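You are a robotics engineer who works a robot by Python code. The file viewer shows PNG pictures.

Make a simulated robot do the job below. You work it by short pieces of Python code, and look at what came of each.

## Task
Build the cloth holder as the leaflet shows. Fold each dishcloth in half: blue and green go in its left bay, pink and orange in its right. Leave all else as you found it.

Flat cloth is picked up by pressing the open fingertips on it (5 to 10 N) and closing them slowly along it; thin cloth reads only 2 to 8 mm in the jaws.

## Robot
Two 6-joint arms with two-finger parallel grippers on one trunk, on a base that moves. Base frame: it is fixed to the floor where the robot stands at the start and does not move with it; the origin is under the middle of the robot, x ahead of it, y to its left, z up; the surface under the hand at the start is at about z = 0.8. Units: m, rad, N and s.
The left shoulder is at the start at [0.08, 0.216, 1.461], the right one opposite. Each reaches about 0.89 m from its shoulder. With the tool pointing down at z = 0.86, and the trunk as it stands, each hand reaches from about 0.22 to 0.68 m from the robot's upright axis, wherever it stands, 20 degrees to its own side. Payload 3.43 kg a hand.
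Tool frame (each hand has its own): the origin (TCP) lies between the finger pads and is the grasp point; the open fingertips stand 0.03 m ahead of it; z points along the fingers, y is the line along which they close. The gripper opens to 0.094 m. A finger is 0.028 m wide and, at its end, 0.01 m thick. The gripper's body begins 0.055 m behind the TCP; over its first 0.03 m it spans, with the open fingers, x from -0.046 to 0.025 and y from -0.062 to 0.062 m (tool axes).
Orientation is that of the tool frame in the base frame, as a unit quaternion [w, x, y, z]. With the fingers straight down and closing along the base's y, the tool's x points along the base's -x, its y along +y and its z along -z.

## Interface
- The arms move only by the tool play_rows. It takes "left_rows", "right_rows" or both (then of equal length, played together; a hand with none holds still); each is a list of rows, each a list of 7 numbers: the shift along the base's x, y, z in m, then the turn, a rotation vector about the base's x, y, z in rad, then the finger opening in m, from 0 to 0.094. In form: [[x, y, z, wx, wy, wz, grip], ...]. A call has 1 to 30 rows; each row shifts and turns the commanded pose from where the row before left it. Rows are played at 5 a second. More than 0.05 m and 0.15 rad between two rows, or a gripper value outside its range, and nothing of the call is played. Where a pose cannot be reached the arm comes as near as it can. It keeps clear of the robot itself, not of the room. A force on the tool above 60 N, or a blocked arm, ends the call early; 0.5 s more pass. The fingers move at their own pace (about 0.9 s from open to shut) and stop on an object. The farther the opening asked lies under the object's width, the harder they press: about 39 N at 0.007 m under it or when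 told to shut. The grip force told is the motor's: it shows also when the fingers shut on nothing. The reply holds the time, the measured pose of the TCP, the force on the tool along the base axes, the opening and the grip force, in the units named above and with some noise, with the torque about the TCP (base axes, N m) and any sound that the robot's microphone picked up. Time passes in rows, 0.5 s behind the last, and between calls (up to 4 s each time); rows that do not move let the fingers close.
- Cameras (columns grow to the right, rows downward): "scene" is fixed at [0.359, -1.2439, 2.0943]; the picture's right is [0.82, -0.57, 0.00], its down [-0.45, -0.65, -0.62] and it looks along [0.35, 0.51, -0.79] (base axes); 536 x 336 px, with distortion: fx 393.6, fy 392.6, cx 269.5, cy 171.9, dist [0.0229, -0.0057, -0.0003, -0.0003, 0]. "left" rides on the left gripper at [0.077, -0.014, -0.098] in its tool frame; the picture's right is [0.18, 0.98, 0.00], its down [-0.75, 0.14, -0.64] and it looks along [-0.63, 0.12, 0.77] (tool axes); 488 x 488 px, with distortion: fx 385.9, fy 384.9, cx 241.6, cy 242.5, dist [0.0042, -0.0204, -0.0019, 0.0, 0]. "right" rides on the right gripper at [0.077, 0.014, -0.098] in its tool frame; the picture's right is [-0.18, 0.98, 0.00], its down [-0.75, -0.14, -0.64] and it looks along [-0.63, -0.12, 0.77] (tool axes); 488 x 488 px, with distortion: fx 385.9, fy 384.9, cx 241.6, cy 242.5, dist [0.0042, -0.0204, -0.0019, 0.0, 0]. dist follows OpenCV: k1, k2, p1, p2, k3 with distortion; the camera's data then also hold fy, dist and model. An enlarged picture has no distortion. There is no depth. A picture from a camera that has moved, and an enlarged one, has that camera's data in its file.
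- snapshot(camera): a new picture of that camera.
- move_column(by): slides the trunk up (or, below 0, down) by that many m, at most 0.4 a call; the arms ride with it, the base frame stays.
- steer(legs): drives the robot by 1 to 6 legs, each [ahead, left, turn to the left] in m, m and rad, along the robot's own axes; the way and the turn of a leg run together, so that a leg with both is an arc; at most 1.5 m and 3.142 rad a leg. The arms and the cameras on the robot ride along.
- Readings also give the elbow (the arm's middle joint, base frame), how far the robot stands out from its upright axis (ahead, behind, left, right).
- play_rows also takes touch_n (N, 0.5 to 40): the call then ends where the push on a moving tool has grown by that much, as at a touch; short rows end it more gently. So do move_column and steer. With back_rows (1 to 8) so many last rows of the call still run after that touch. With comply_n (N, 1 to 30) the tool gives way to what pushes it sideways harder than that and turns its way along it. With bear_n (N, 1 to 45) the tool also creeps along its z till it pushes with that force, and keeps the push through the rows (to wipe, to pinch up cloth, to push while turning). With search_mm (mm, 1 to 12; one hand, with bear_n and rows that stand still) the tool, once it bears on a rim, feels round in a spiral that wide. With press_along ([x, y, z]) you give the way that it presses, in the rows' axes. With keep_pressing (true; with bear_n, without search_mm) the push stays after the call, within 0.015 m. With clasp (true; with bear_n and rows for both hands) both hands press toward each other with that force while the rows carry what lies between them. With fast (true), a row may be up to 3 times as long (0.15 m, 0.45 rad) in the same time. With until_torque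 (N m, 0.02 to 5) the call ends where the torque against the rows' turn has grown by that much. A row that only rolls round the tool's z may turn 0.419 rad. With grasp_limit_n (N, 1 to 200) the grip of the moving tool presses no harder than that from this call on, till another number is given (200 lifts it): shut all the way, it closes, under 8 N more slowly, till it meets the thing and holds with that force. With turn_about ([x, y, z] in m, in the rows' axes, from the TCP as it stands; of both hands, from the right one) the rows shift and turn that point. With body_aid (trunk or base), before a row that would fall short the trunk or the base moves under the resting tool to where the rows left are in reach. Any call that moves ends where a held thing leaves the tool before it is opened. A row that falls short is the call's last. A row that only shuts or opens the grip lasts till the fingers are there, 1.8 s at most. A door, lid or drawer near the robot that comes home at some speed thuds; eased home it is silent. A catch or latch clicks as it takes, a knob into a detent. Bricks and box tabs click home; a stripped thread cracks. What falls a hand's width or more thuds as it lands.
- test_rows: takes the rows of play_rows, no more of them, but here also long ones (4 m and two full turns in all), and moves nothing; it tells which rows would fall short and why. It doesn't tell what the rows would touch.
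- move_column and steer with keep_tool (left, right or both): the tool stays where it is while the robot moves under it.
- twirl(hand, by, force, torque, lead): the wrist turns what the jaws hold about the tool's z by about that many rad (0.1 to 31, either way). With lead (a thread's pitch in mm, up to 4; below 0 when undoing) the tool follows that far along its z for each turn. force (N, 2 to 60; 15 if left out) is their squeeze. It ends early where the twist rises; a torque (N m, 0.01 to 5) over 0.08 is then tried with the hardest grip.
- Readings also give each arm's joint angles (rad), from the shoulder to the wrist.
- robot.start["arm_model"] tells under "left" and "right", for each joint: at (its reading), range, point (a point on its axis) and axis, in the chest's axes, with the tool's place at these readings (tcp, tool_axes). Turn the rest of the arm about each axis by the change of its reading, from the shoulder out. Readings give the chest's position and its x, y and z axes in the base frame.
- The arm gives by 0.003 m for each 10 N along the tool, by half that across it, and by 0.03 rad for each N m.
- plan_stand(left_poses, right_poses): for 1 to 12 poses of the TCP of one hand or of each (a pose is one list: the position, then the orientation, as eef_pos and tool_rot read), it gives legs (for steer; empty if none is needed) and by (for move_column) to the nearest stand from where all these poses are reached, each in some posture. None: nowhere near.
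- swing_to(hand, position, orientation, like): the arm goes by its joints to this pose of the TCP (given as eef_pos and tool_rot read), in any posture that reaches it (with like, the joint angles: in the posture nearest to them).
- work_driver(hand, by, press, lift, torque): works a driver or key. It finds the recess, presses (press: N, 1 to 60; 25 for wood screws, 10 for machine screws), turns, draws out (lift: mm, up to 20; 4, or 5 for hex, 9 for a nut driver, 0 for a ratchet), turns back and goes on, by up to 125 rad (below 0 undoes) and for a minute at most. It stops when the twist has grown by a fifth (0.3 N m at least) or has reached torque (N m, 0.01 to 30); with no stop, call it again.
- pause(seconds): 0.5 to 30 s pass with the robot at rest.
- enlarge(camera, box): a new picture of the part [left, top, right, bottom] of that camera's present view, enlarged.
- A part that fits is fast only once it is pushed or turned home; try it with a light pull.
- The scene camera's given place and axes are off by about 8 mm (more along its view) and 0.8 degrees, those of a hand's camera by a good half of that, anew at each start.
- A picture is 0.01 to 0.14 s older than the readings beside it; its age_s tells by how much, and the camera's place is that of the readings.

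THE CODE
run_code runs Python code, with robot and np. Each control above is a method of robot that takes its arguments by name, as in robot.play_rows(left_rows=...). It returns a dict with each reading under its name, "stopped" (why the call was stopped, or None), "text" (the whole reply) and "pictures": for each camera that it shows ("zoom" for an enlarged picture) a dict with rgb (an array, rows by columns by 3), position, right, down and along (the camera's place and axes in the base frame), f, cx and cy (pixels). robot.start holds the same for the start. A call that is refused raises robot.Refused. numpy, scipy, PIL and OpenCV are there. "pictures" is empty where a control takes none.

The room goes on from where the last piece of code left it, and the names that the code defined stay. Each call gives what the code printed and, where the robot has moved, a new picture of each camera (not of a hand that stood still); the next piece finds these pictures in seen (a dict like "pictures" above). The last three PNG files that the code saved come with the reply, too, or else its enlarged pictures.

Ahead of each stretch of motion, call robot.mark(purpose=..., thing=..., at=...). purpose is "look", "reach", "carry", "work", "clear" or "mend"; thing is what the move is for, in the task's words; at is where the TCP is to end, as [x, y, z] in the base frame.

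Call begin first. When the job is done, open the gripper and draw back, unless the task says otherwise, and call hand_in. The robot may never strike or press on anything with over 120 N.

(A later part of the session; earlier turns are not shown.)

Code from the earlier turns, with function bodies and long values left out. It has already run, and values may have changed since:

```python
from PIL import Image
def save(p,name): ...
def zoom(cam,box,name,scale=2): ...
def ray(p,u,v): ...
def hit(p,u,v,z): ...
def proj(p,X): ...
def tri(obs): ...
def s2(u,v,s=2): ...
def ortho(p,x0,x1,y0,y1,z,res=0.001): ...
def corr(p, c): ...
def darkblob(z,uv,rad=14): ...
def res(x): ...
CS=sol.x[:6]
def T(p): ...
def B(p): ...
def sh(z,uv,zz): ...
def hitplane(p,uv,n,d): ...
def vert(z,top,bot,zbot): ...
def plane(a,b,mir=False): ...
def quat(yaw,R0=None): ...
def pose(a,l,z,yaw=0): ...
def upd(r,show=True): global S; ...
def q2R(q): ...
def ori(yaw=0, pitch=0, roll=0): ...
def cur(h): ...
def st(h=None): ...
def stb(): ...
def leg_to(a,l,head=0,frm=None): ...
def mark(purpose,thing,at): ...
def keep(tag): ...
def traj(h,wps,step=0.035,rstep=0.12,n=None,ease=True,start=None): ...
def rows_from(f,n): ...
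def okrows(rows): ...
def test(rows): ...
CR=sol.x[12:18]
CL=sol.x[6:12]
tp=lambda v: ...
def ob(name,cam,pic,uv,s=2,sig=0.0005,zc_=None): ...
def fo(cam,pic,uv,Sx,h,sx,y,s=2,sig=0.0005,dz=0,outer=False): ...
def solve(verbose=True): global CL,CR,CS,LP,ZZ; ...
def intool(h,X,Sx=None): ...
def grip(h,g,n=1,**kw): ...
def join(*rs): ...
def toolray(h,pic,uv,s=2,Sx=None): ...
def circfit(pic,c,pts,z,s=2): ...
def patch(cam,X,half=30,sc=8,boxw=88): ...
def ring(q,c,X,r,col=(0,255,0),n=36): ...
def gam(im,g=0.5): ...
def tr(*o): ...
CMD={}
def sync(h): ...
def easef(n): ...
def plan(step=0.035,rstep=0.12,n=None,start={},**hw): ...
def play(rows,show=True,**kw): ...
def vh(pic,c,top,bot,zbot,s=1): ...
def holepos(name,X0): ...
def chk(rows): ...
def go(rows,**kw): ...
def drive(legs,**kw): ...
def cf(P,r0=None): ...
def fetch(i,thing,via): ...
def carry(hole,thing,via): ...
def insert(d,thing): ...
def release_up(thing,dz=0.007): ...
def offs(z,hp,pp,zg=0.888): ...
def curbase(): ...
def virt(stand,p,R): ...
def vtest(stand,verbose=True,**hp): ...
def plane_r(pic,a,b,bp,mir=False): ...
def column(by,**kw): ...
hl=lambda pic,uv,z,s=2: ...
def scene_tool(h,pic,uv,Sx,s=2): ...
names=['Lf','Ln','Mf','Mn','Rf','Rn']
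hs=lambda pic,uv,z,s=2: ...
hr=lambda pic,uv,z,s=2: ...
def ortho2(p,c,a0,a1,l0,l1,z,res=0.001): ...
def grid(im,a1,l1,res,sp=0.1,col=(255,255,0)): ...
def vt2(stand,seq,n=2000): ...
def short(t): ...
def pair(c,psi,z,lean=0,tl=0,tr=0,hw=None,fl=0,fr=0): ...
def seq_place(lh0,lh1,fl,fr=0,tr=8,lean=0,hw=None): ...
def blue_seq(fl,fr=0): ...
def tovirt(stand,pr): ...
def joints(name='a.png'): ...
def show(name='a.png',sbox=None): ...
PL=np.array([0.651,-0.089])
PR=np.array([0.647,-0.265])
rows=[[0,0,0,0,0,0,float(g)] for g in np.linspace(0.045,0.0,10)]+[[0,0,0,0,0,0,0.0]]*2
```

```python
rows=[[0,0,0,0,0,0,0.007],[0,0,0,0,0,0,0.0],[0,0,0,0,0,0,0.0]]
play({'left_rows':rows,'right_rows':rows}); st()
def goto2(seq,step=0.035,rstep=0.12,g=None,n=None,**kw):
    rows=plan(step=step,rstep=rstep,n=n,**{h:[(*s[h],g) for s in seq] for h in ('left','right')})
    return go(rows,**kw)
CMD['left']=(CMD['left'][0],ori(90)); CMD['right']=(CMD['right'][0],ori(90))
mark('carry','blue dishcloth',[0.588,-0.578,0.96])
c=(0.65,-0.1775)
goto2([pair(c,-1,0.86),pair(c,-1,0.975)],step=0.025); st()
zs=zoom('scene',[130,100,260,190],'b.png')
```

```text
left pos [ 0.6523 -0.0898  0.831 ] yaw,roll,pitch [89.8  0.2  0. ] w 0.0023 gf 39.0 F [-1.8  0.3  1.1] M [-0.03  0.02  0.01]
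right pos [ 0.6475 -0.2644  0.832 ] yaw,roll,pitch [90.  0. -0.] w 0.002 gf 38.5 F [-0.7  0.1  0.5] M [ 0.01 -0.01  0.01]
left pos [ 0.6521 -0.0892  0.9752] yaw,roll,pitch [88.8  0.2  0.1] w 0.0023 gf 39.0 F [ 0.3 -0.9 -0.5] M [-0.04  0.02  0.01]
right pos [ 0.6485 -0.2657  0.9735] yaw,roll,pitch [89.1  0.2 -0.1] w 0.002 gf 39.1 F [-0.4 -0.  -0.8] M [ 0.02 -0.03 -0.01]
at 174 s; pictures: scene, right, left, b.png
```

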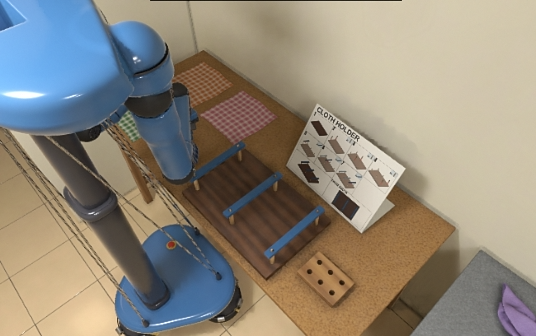

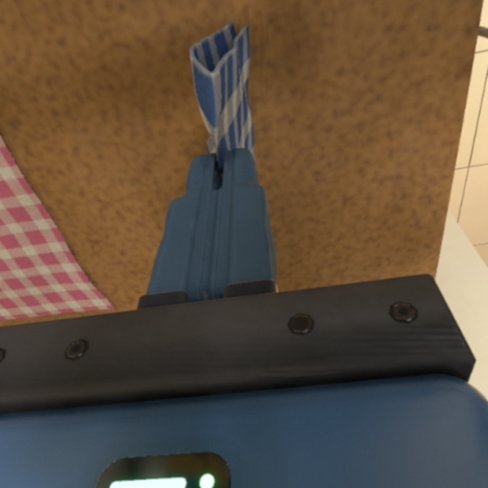

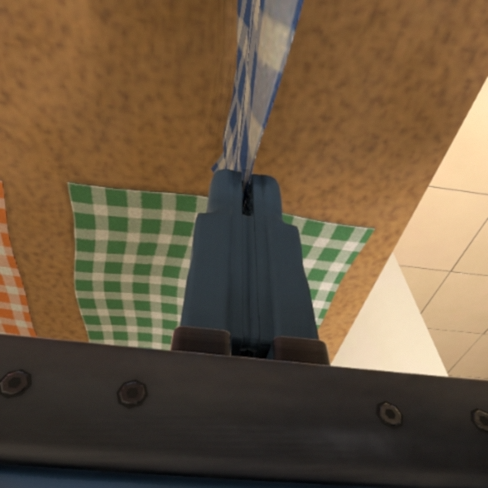

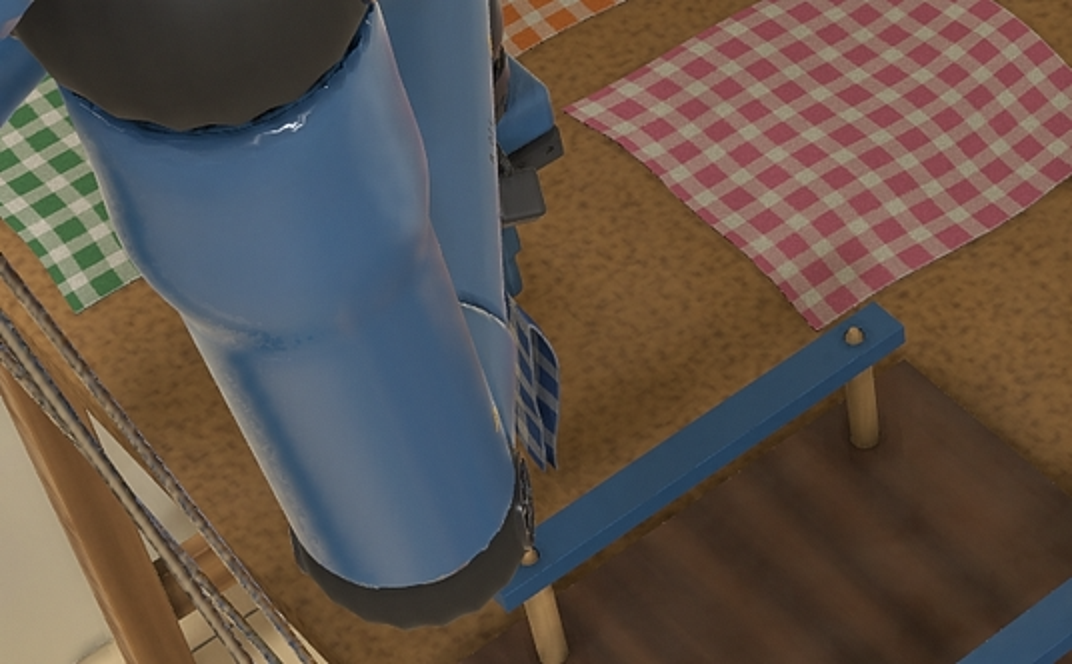

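```python
for a,b in (((233,24),(557,468)),((248,27),(546,470))):
    X,e=tri([(corr(seen['right'],CR),*a),(corr(zs,CS),*s2(*b))]); print(T(X),e, cur('right')[0][2]-X[2])
z1=zoom('right',[150,0,310,160],'a.png')
```

```text
[ 0.6437 -0.2985  0.8238] [np.float64(0.001674700235191892), np.float64(0.0016747002351920489)] 0.14969855641355523
[ 0.6363 -0.2966  0.8264] [np.float64(0.0029862563180489844), np.float64(0.002986256318049048)] 0.14705188278076375
at 176 s; pictures: a.png
```

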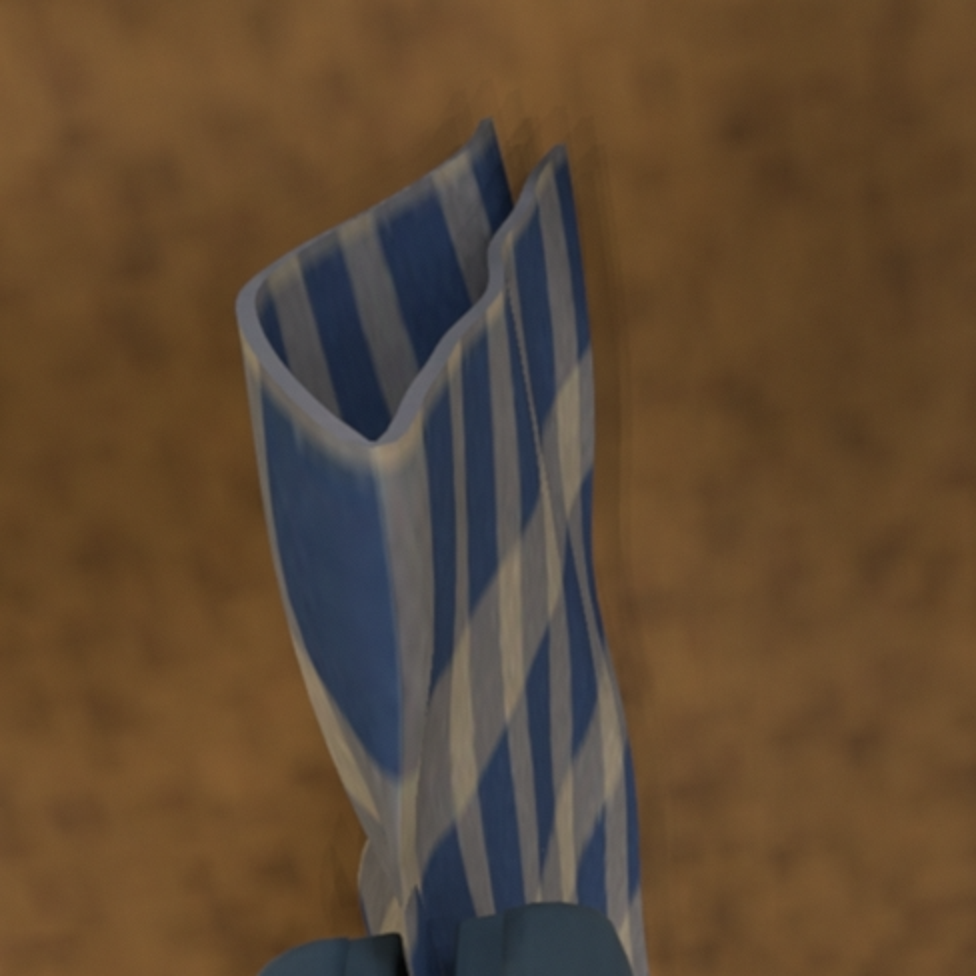

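```python
seq=[pair((0.66,-0.195),-5,1.04,0,3,3),pair((0.68,-0.26),-20,1.075,0,11,11),pair((0.69,-0.33),-45,1.078,0,10,13),pair((0.685,-0.39),-70,1.078,0,7,12),pair((0.678,-0.46),-87,1.072,0,3,10),pair((0.676,-0.55),-90,1.03,0,0,2),pair((0.676,-0.59),-90,0.985)]
goto2(seq,step=0.03,rstep=0.09); st()
zs=zoom('scene',[170,130,300,230],'b.png')
```

```text
left pos [ 0.7638 -0.5896  0.9855] yaw,roll,pitch [0.  0.1 0.5] w 0.0023 gf 39.2 F [-1.2  0.7  0.6] M [0.03 0.01 0.03]
right pos [ 0.589  -0.5907  0.9844] yaw,roll,pitch [ 0.3 -0.   0.2] w 0.002 gf 39.0 F [-0.9 -0.7 -1.4] M [-0.05  0.04  0.03]
at 182 s; pictures: scene, right, left, b.png
```

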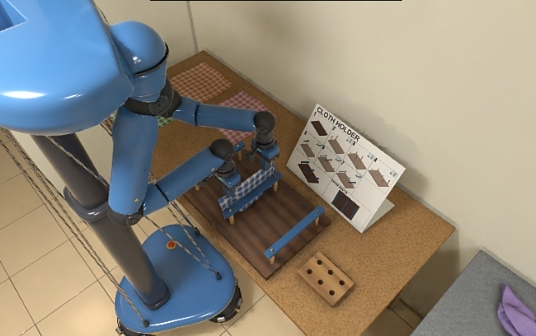

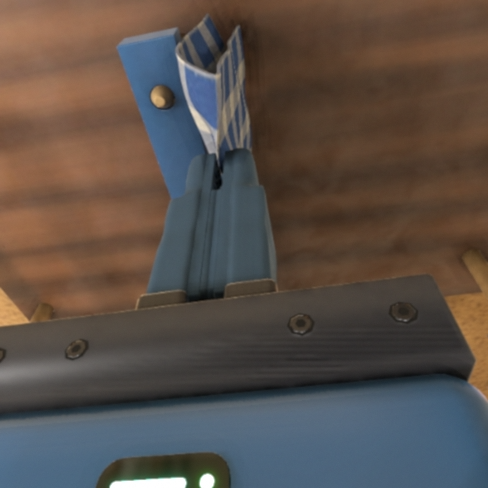

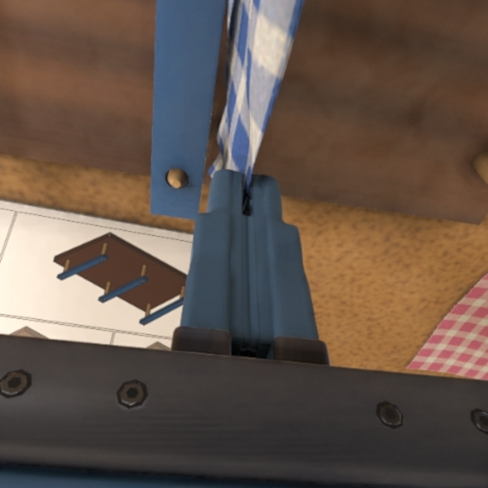

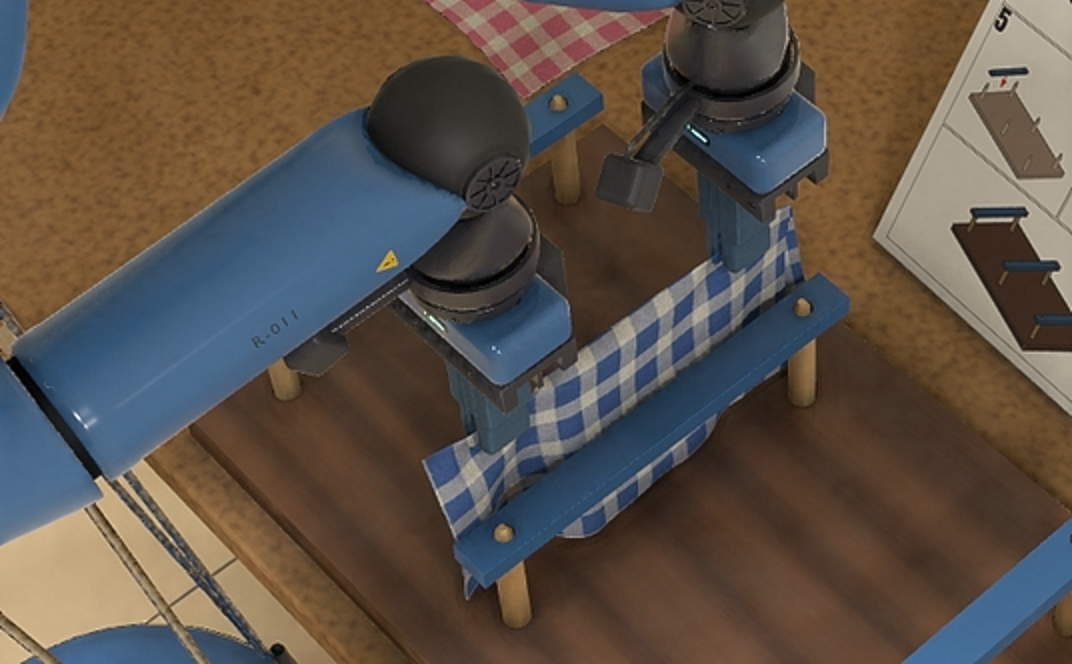

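```python
seq=[pair((0.676,-0.586),-90,0.972),pair((0.676,-0.560),-90,0.954),pair((0.676,-0.52),-90,0.916),pair((0.676,-0.472),-90,0.869)]
goto2(seq,step=0.016); st()
zs=zoom('scene',[170,130,300,230],'b.png')
```

```text
left pos [ 0.7643 -0.471   0.8694] yaw,roll,pitch [0.  0.2 0.5] w 0.0023 gf 38.5 F [-0.1  0.3 -0.3] M [-0.01  0.03  0.08]
right pos [ 0.5883 -0.472   0.8689] yaw,roll,pitch [ 0.2 -0.   0.2] w 0.002 gf 39.0 F [ 0.2  0.6 -0.3] M [-0.01 -0.01  0.01]
at 186 s; pictures: scene, right, left, b.png
```

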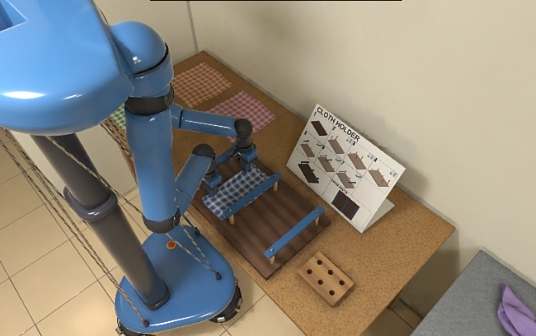

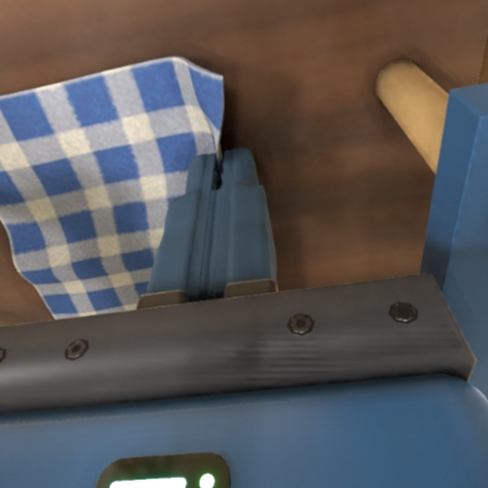

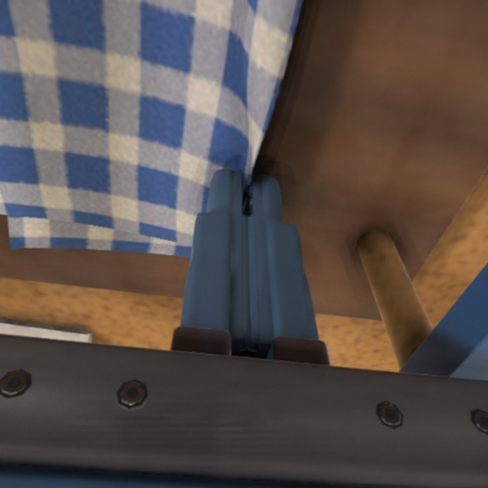

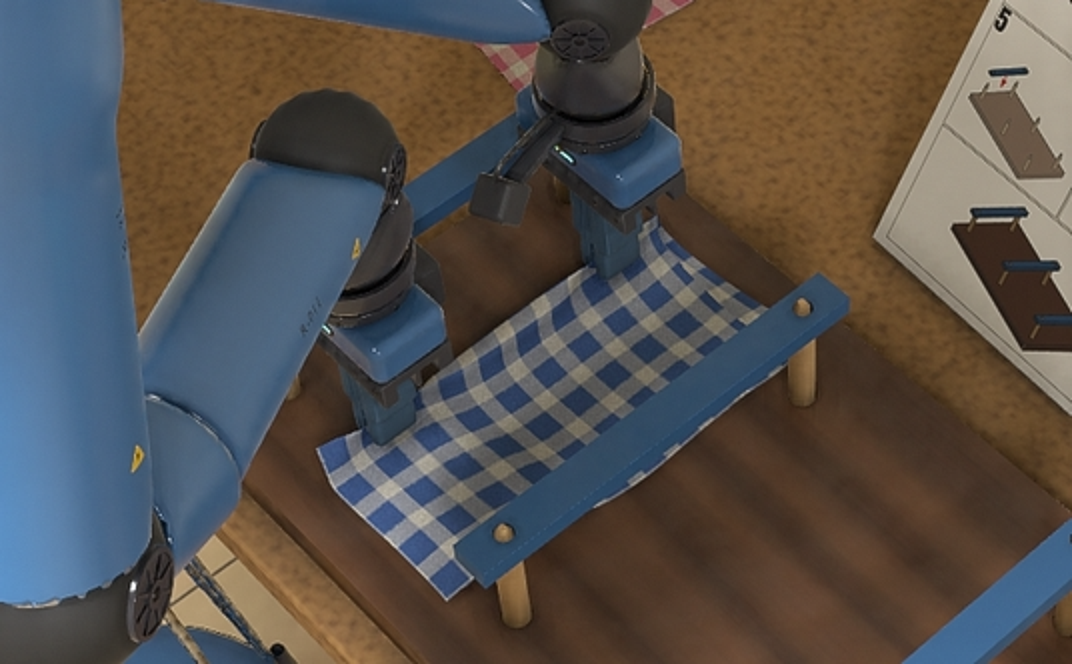

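```python
goto2([pair((0.676,-0.463),-90,0.864)],n=1)
mark('clear','blue dishcloth',[0.588,-0.452,0.96])
goto2([pair((0.676,-0.461),-90,0.864)],g=0.018,n=1); 
rows=[[0,0,0,0,0,0,0.018]]; 
st()
zs=zoom('scene',[170,130,300,230],'a.png')
goto2([pair((0.676,-0.452),-90,0.868),pair((0.676,-0.451),-90,0.885),pair((0.676,-0.453),-90,0.97)],step=0.02,g=0.018); st()
zs=zoom('scene',[170,130,300,230],'b.png')
```

```text
left pos [ 0.7647 -0.4621  0.8646] yaw,roll,pitch [0.  0.1 0.5] w 0.0183 gf 0.0 F [-0.4  0.3  0.7] M [ 0.03  0.02 -0.01]
right pos [ 0.5893 -0.4616  0.863 ] yaw,roll,pitch [ 0.3 -0.1  0.2] w 0.0181 gf 0.0 F [-0.3  0.1 -0.4] M [-0.02 -0.03  0.03]
left pos [ 0.7645 -0.4527  0.9698] yaw,roll,pitch [0.  0.1 0.5] w 0.0183 gf 0.0 F [ 0.8 -0.1  0.1] M [ 0.02 -0.02  0.02]
right pos [ 0.589  -0.4528  0.9682] yaw,roll,pitch [ 0.3 -0.1  0.2] w 0.0181 gf 0.1 F [-0.4  0.5  0.5] M [-0.03  0.01  0.  ]
at 189 s; pictures: scene, right, left, a.png, b.png
```

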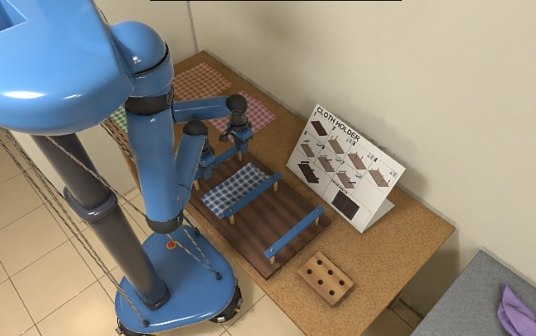

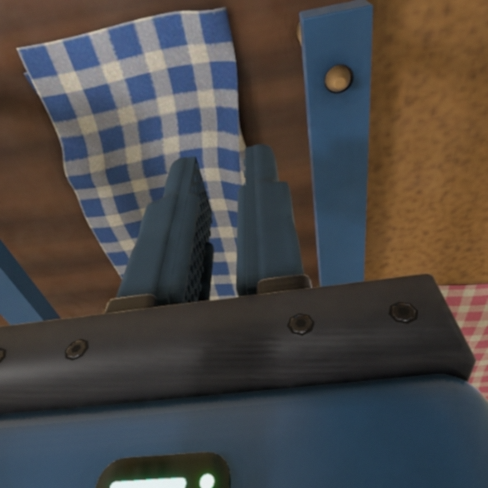

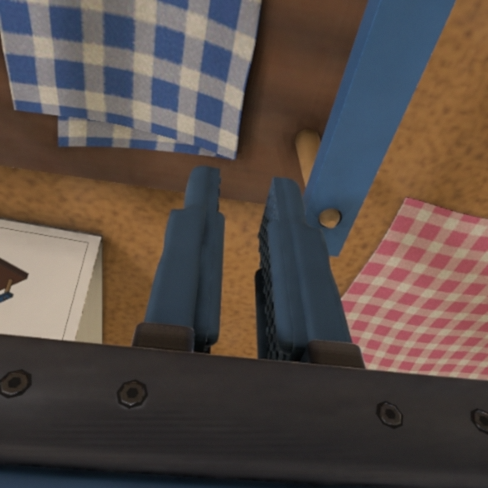

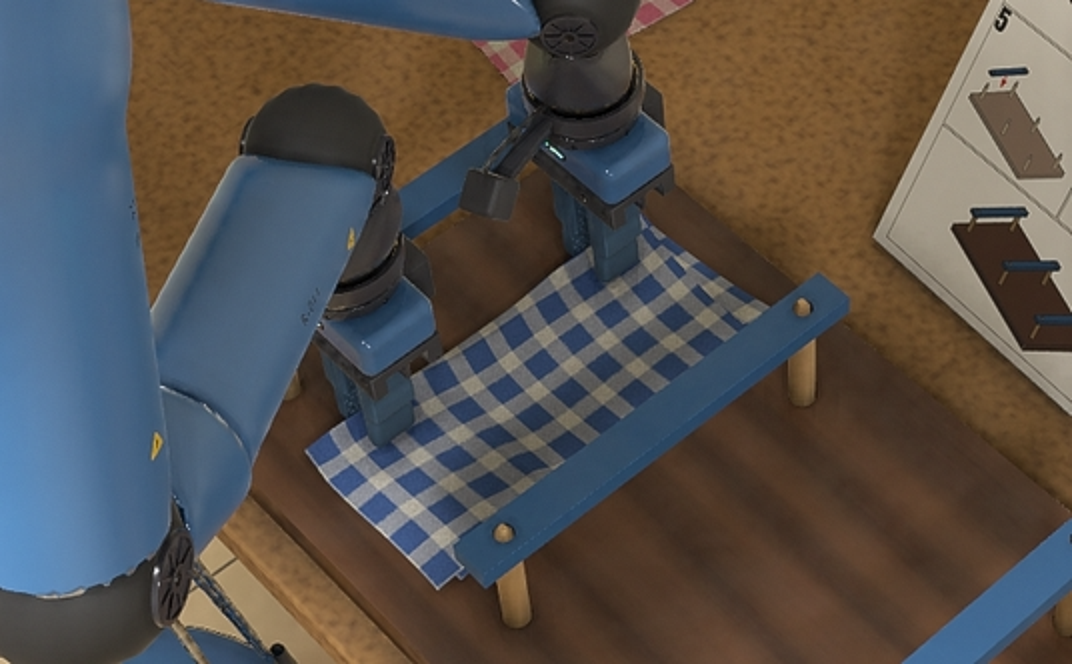

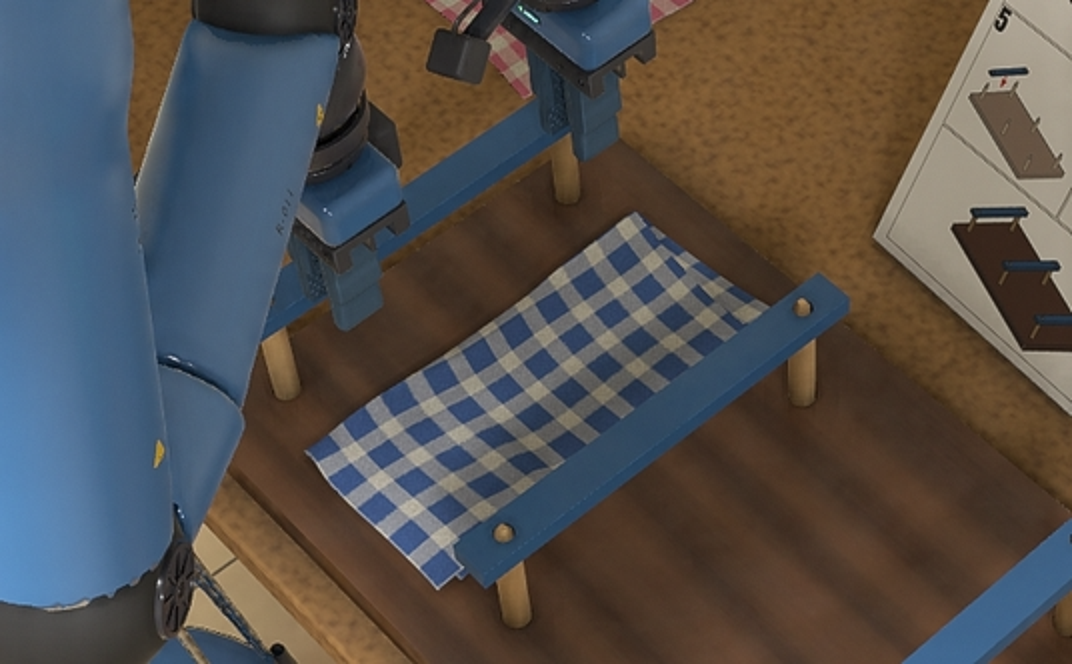

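```python
hL=lambda uv,z=0.826:T(hit(corr(seen['left'],CL),*uv,z))[:2]; hR=lambda uv,z=0.826:T(hit(corr(seen['right'],CR),*uv,z))[:2]
print('far top',hL((14,110),.828),'far bottom',hL((58,146),.825),'far fold',hL((236,158)))
print('near top',hR((18,48),.828),'near bottom',hR((25,75),.825),'near fold',hR((226,8)))
Image.fromarray(np.hstack([grid(ortho2(pp,cc,0.50,0.85,-0.65,-0.39,0.826,0.0005),0.85,-0.39,0.0005,0.05) for pp,cc in ((zs,CS),(seen['right'],CR),(seen['left'],CL))])).save('b.png')
```

```text
far top [ 0.7946 -0.5899] far bottom [ 0.8169 -0.5672] far fold [ 0.8044 -0.448 ]
near top [ 0.5443 -0.5733] near bottom [ 0.5598 -0.5791] near fold [ 0.5466 -0.4488]
at 189 s; pictures: b.png
```

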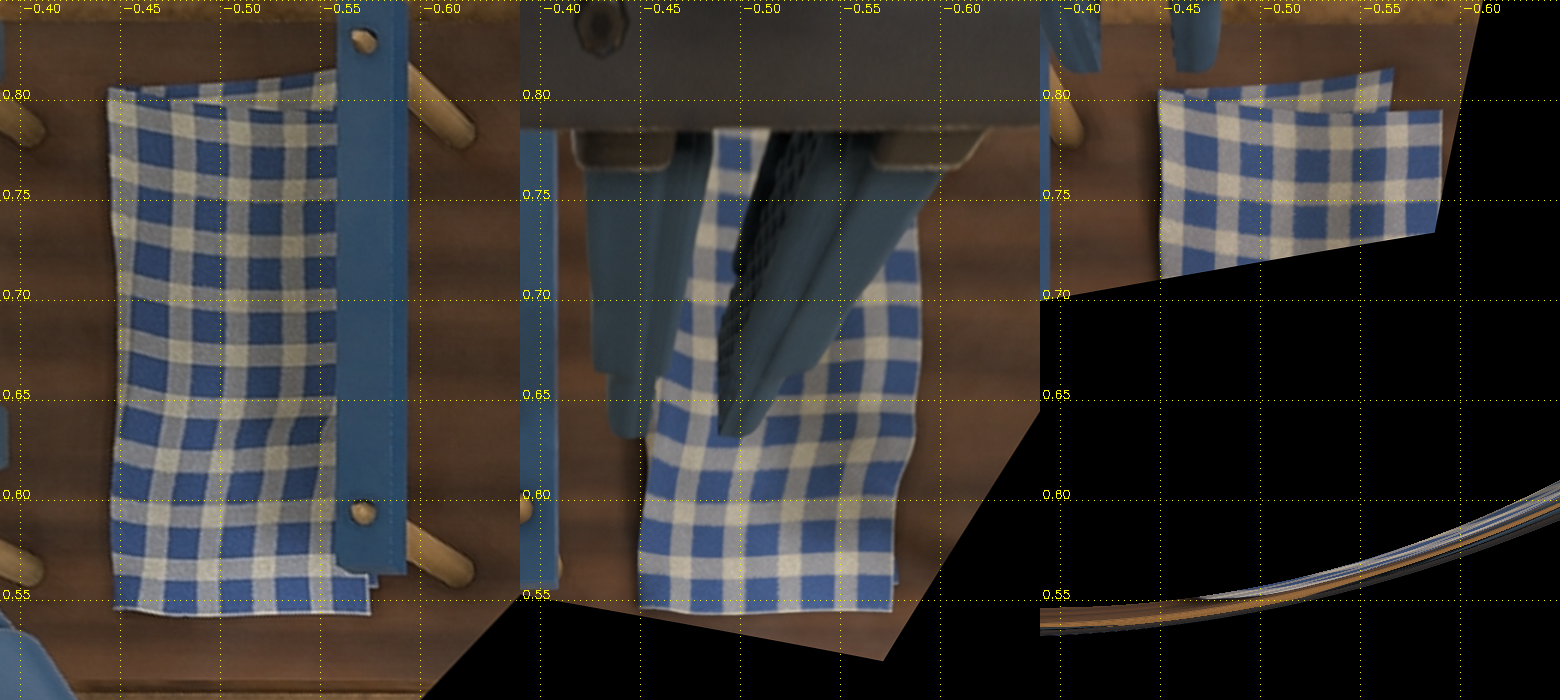

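```python
def rel(pr,frm):
    return {h:virt(frm,*pr[h]) for h in pr}
cb=curbase(); cg=(0.649,0.144); stn=(0.348,-0.042,0,cb[3])
tgt=rel(pair(cg,0,0.965),stn); print(tgt['left'][0],tgt['right'][0])
mark('reach','green dishcloth',[0.647,0.056,0.83])
goto2([pair((0.685,-0.39),-68,0.98),pair((0.685,-0.32),-42,0.98),pair((0.672,-0.25),-18,0.975),tgt],step=0.04,rstep=0.13,g=0.05)
drive([leg_to(*stn[:2])]); st()
Image.fromarray(np.hstack([grid(ortho2(robot.snapshot(camera=h)['pictures'][h],cc,0.48,0.84,-0.02,0.32,0.801,0.0007),0.84,0.32,0.0007,0.05) for h,cc in (('left',CL),('right',CR))])).save('b.png')
zs=zoom('scene',[170,130,300,230],'a.png')
```

```text
[ 0.651  -0.0887  0.965 ] [ 0.6509 -0.2647  0.965 ]
base [ 0.3422 -0.0389] head 0.14 chest z 1.5051 t 195.5
left pos [0.6464 0.2302 0.9647] yaw,roll,pitch [90.   0.6  0.2] w 0.0487 gf 0.0 F [0.5 0.1 0.6] M [ 0.02  0.03 -0.01]
right pos [0.6483 0.0535 0.9638] yaw,roll,pitch [90.2  0.  -0. ] w 0.0497 gf 0.1 F [-0.7  0.1  0.9] M [ 0.01 -0.01 -0.03]
at 195 s; pictures: scene, right, left, b.png, a.png
```

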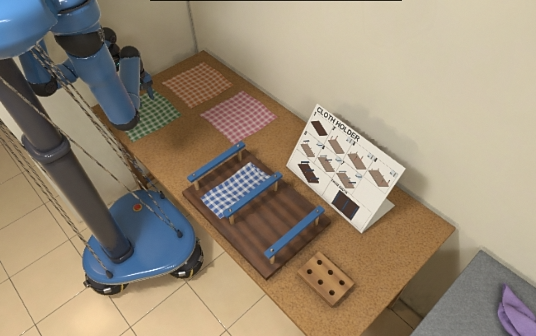

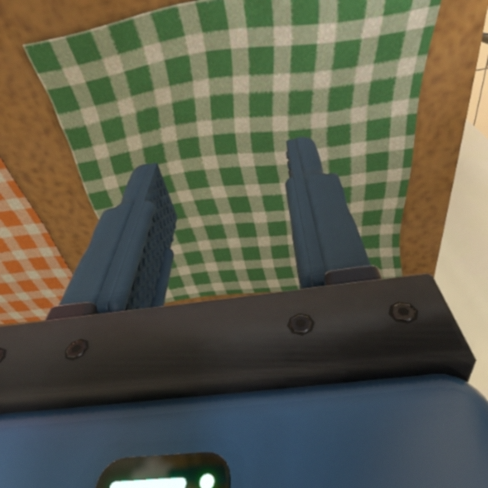

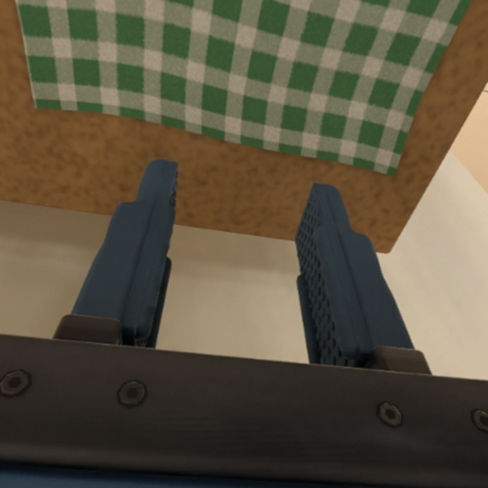

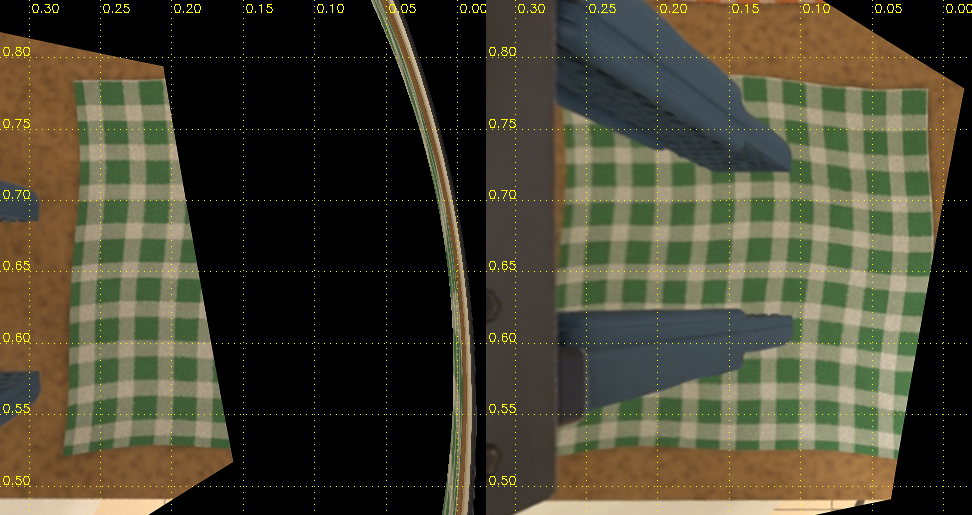

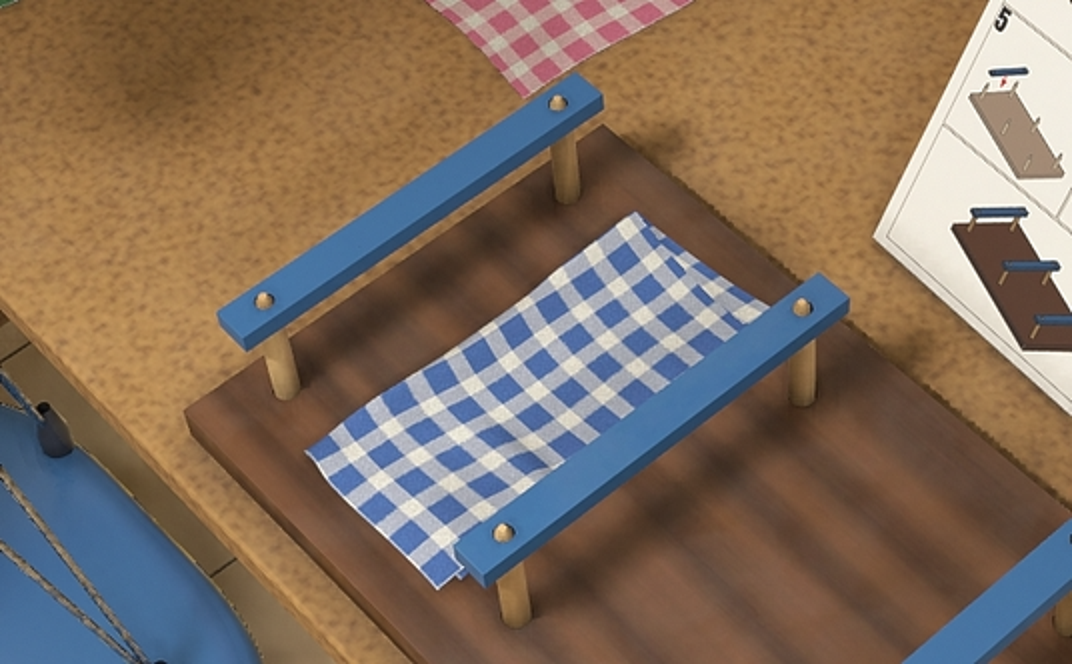

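```python
def pinch(PL,PR,thing):
    mark('reach',thing,[*PR,0.83])
    go(plan(step=0.04,left=[([*PL,0.87],ori(90),0.05),([*PL,0.836],None,0.05)],right=[([*PR,0.87],ori(90),0.05),([*PR,0.836],None,0.05)]))
    mark('work',thing,[*PR,0.83])
    rows=[[0,0,0,0,0,0,0.05]]*4
    play({'left_rows':rows,'right_rows':rows},bear_n=7); st()
    gs=list(np.linspace(0.045,0.0,10))+[0.0]
    rows=[[0,0,0,0,0,0,float(g)] for g in gs]
    r=play({'left_rows':rows,'right_rows':rows})
    if r.get('stopped'):
        rows=[[0,0,0,0,0,0,0.006],[0,0,0,0,0,0,0.0],[0,0,0,0,0,0,0.0]]; play({'left_rows':rows,'right_rows':rows})
    st()
    for h in ('left','right'): CMD[h]=(CMD[h][0],ori(90))
pinch(np.array([0.6545,0.230]),np.array([0.650,0.054]),'green dishcloth')
z1=zoom('right',[110,20,350,260],'a.png',1); z2=zoom('left',[130,60,370,300],'b.png',1)
```

```text
left pos [0.6543 0.2312 0.832 ] yaw,roll,pitch [90.2 -0.   0.2] w 0.0487 gf 0.0 F [-0.6  0.2  8.9] M [ 0.04  0.08 -0.03]
right pos [0.6491 0.0561 0.8309] yaw,roll,pitch [90.2  0.1  0.1] w 0.0497 gf 0.1 F [ 1.  -1.6  8.6] M [-0.1   0.1  -0.02]
STOPPED stopped in row 2 (left hand): the held thing left the tool; the commanded pose is now the measured one
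left pos [0.6557 0.2313 0.832 ] yaw,roll,pitch [90.   0.2  0.1] w 0.0022 gf 39.5 F [-0.5 -0.6  2.1] M [0.   0.01 0.02]
right pos [0.6496 0.057  0.8317] yaw,roll,pitch [90.3  0.1  0.2] w 0.0022 gf 38.7 F [-0.7  0.8  0.6] M [0.   0.   0.04]
at 202 s; pictures: scene, right, left, a.png, b.png
```

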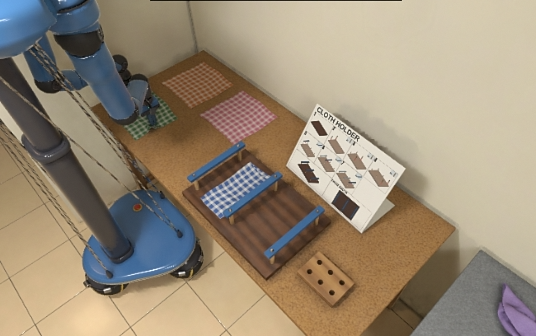

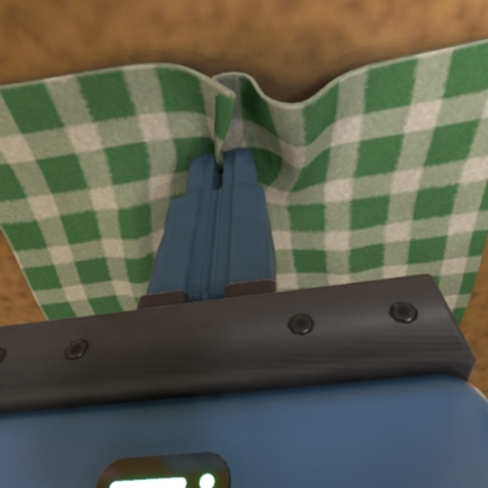

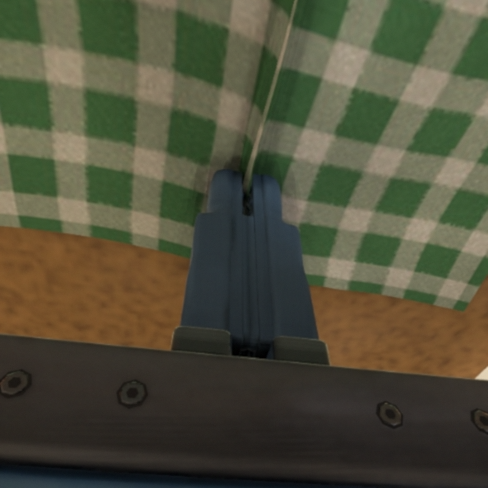

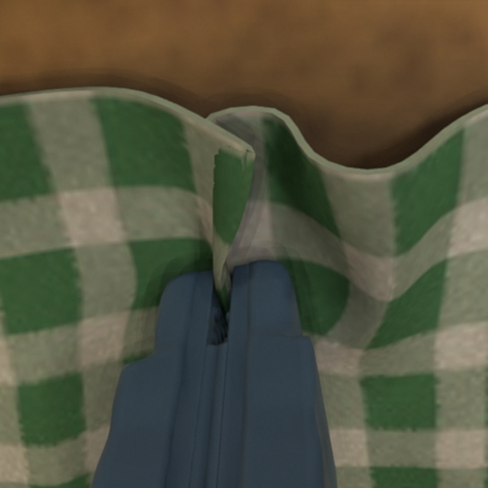

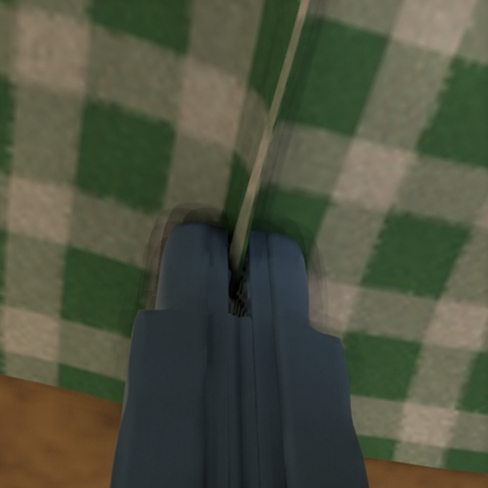

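```python
cb=curbase(); l0=cb[1]; c=(0.6526,0.144)
seq=[pair(c,-1.5,0.87),pair(c,-2,0.965),pair((0.66,l0+0.165),-6,1.04,0,3,3),pair((0.68,l0+0.10),-21,1.075,0,11,11),pair((0.688,l0+0.035),-46,1.078,0,10,13),pair((0.68,l0-0.012),-72,1.078,0,8,12),pair((0.672,l0-0.035),-90,1.076,0,7,12)]
mark('carry','green dishcloth',[0.588,-0.435,0.99])
goto2(seq,step=0.032,rstep=0.09); st()
zs=zoom('scene',[120,70,250,170],'b.png')
```

```text
left pos [ 0.7608 -0.0736  1.0744] yaw,roll,pitch [ 0.3 -0.3  6.9] w 0.0022 gf 38.9 F [-0.1 -0.2  0.1] M [0.01 0.01 0.06]
right pos [ 0.5844 -0.0749  1.0768] yaw,roll,pitch [ 0.3  0.4 11.9] w 0.0022 gf 38.9 F [1.2 0.  0.1] M [ 0.02 -0.01  0.05]
at 208 s; pictures: scene, right, left, b.png
```

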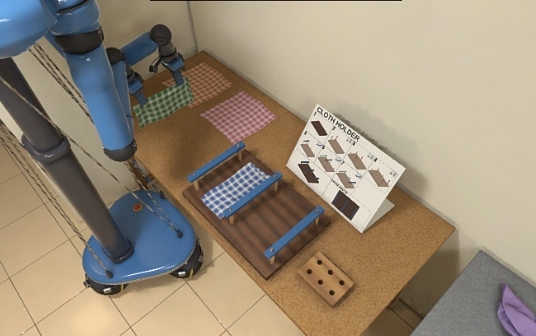

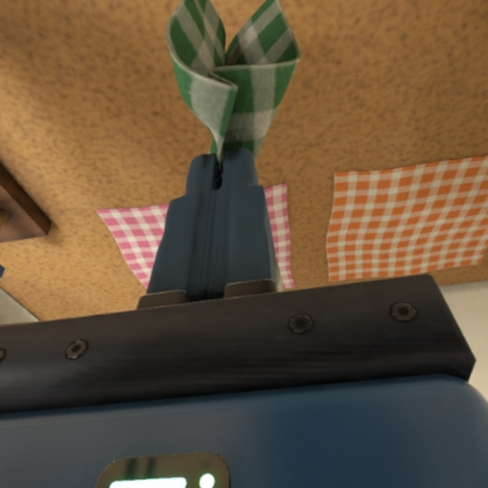

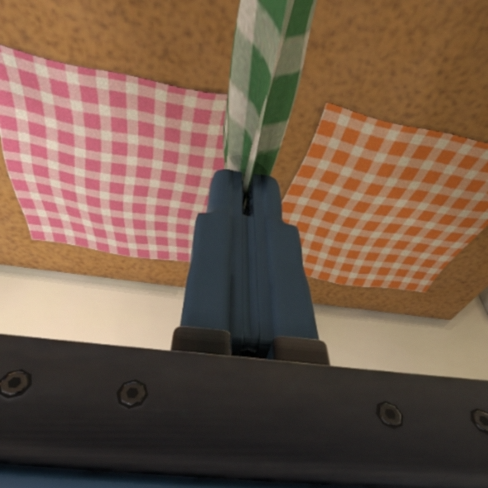

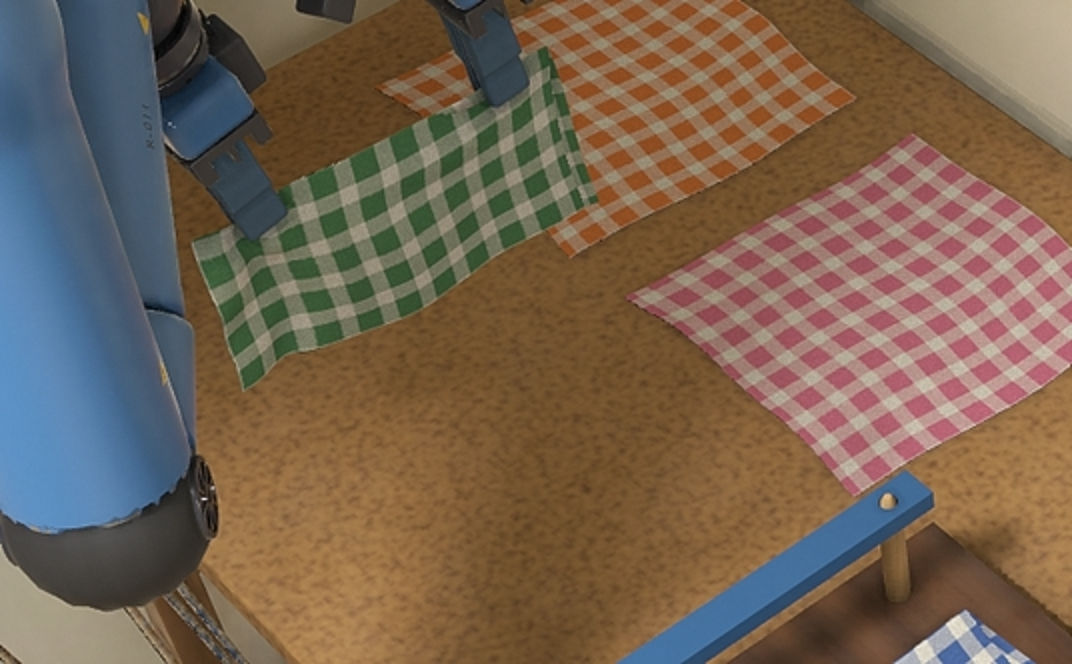

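```python
drive([leg_to(0.346,-0.408)]); st()
seq=[pair((0.676,-0.443),-90,1.03,0,0,2),pair((0.676,-0.438),-90,0.992)]
goto2(seq,step=0.022); st()
zs=zoom('scene',[170,130,300,230],'b.png')
```

```text
base [ 0.3466 -0.4135] head -0.09 chest z 1.5061 t 211.1
left pos [ 0.7642 -0.4483  1.0752] yaw,roll,pitch [-0.3 -0.1  7.1] w 0.0022 gf 39.1 F [-0.9  0.6 -0.2] M [-0.01  0.01  0.05]
right pos [ 0.5891 -0.4499  1.0744] yaw,roll,pitch [ 0.2  0.4 11.9] w 0.0022 gf 39.5 F [ 0.7 -0.3  0.3] M [-0.   -0.02  0.04]
left pos [ 0.7646 -0.4371  0.9919] yaw,roll,pitch [-0.1  0.2  0.1] w 0.0022 gf 39.0 F [-2.6  0.2  0.3] M [-0.01  0.08  0.03]
right pos [ 0.5886 -0.4363  0.9913] yaw,roll,pitch [ 0.  -0.2  0.2] w 0.0022 gf 39.0 F [2.8 0.8 0. ] M [-0.03 -0.08  0.11]
at 213 s; pictures: scene, right, left, b.png
```

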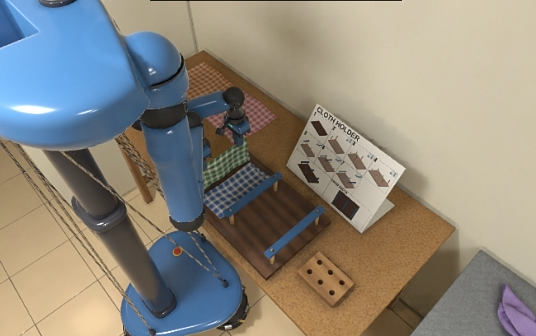

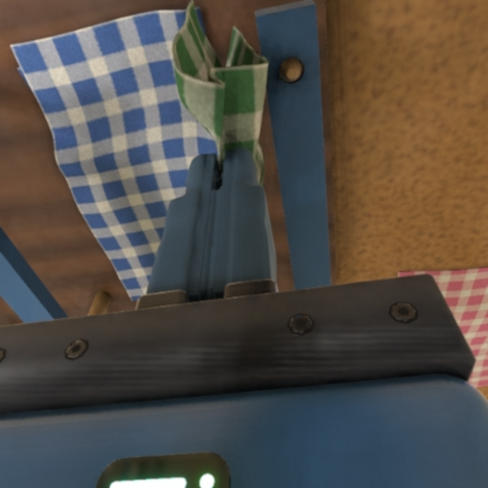

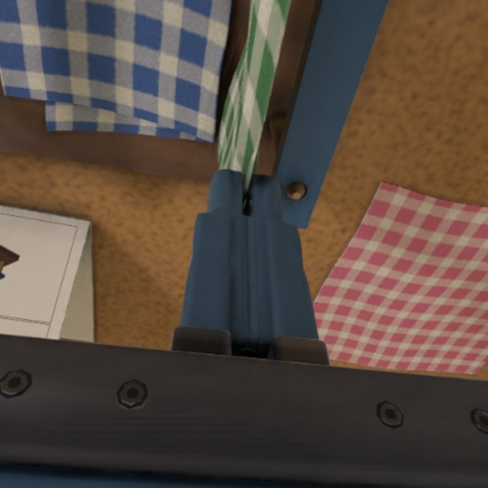

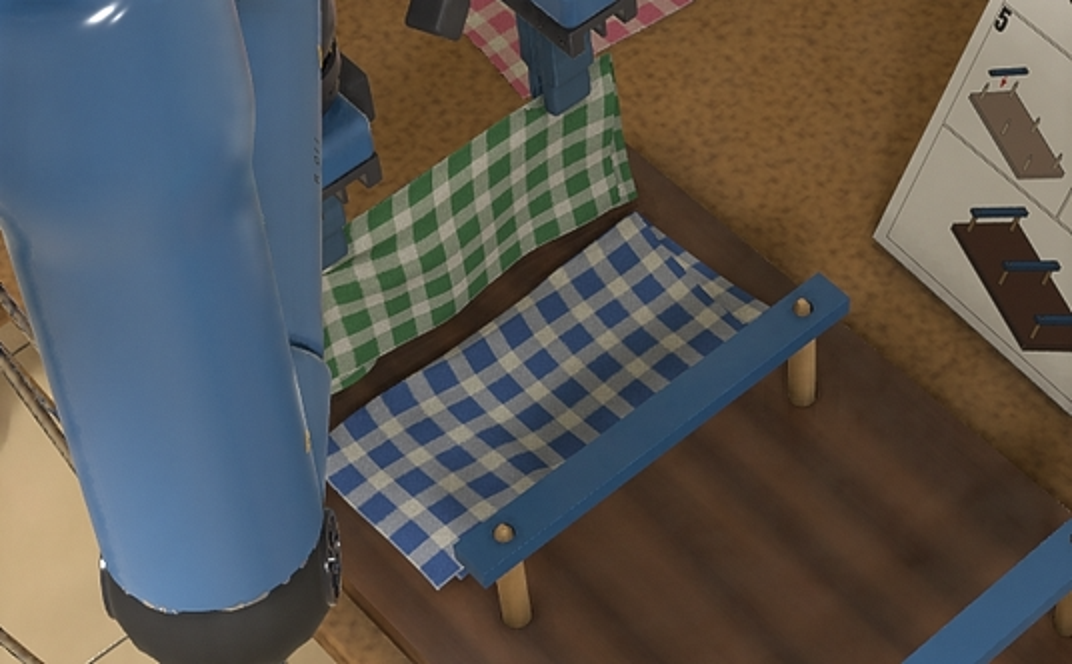

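```python
z1=zoom('right',[140,0,300,160],'a.png'); z2=zoom('left',[170,0,350,180],'b.png',1)
```

```text
at 214 s; pictures: a.png, b.png
```

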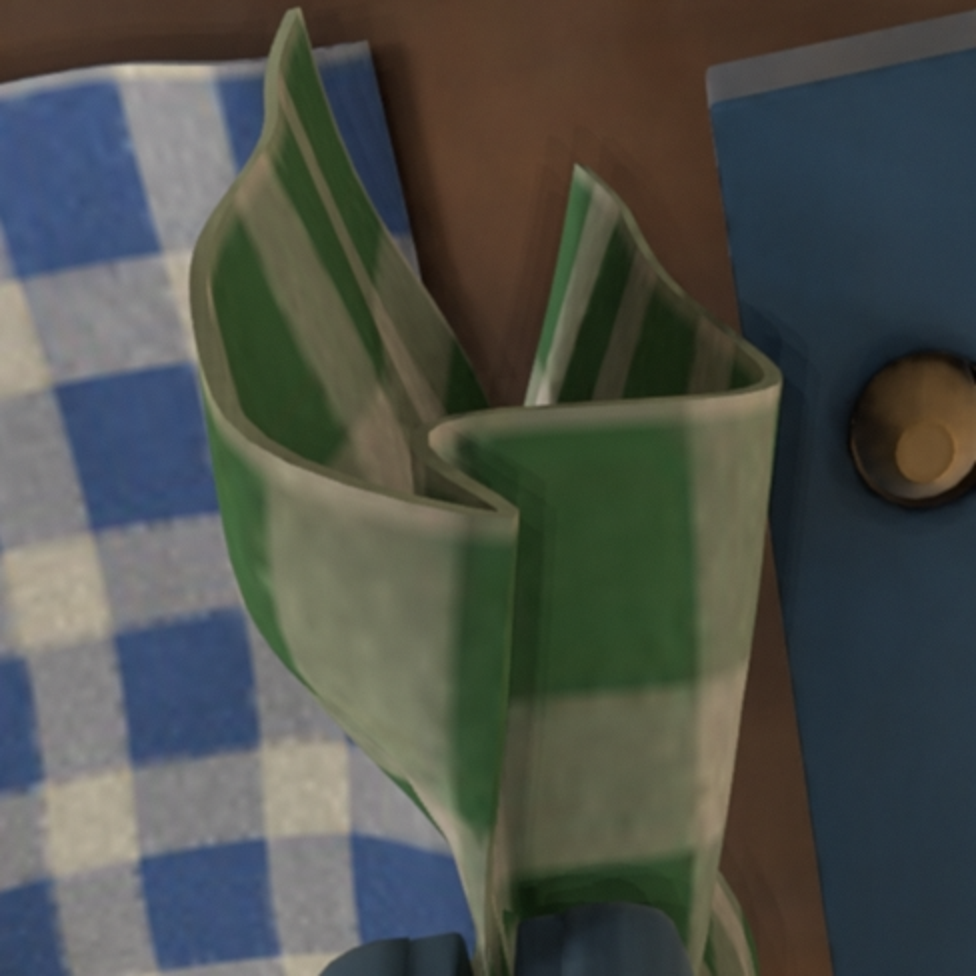

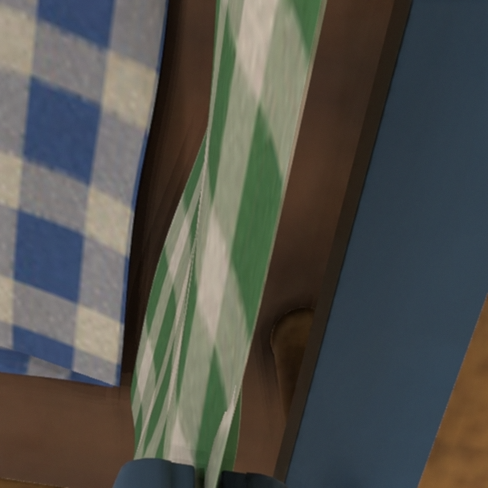

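```python
hw=0.0868
seq=[pair((0.676,-0.437),-90,0.978,hw=hw),pair((0.676,-0.464),-90,0.959,hw=hw),pair((0.676,-0.505),-90,0.921,hw=hw),pair((0.676,-0.552),-90,0.875,hw=hw),pair((0.676,-0.561),-90,0.870,hw=hw)]
goto2(seq,step=0.016); st()
zs=zoom('scene',[170,130,300,230],'b.png')
```

```text
left pos [ 0.7635 -0.5601  0.8693] yaw,roll,pitch [ 0.  -0.   0.3] w 0.002 gf 39.4 F [-1.8 -0.2  1. ] M [0.05 0.   0.02]
right pos [ 0.5881 -0.5583  0.87  ] yaw,roll,pitch [ 0.  -0.2  0.2] w 0.0022 gf 39.3 F [0.9 0.9 0.4] M [-0.01 -0.01  0.05]
at 217 s; pictures: scene, right, left, b.png
```

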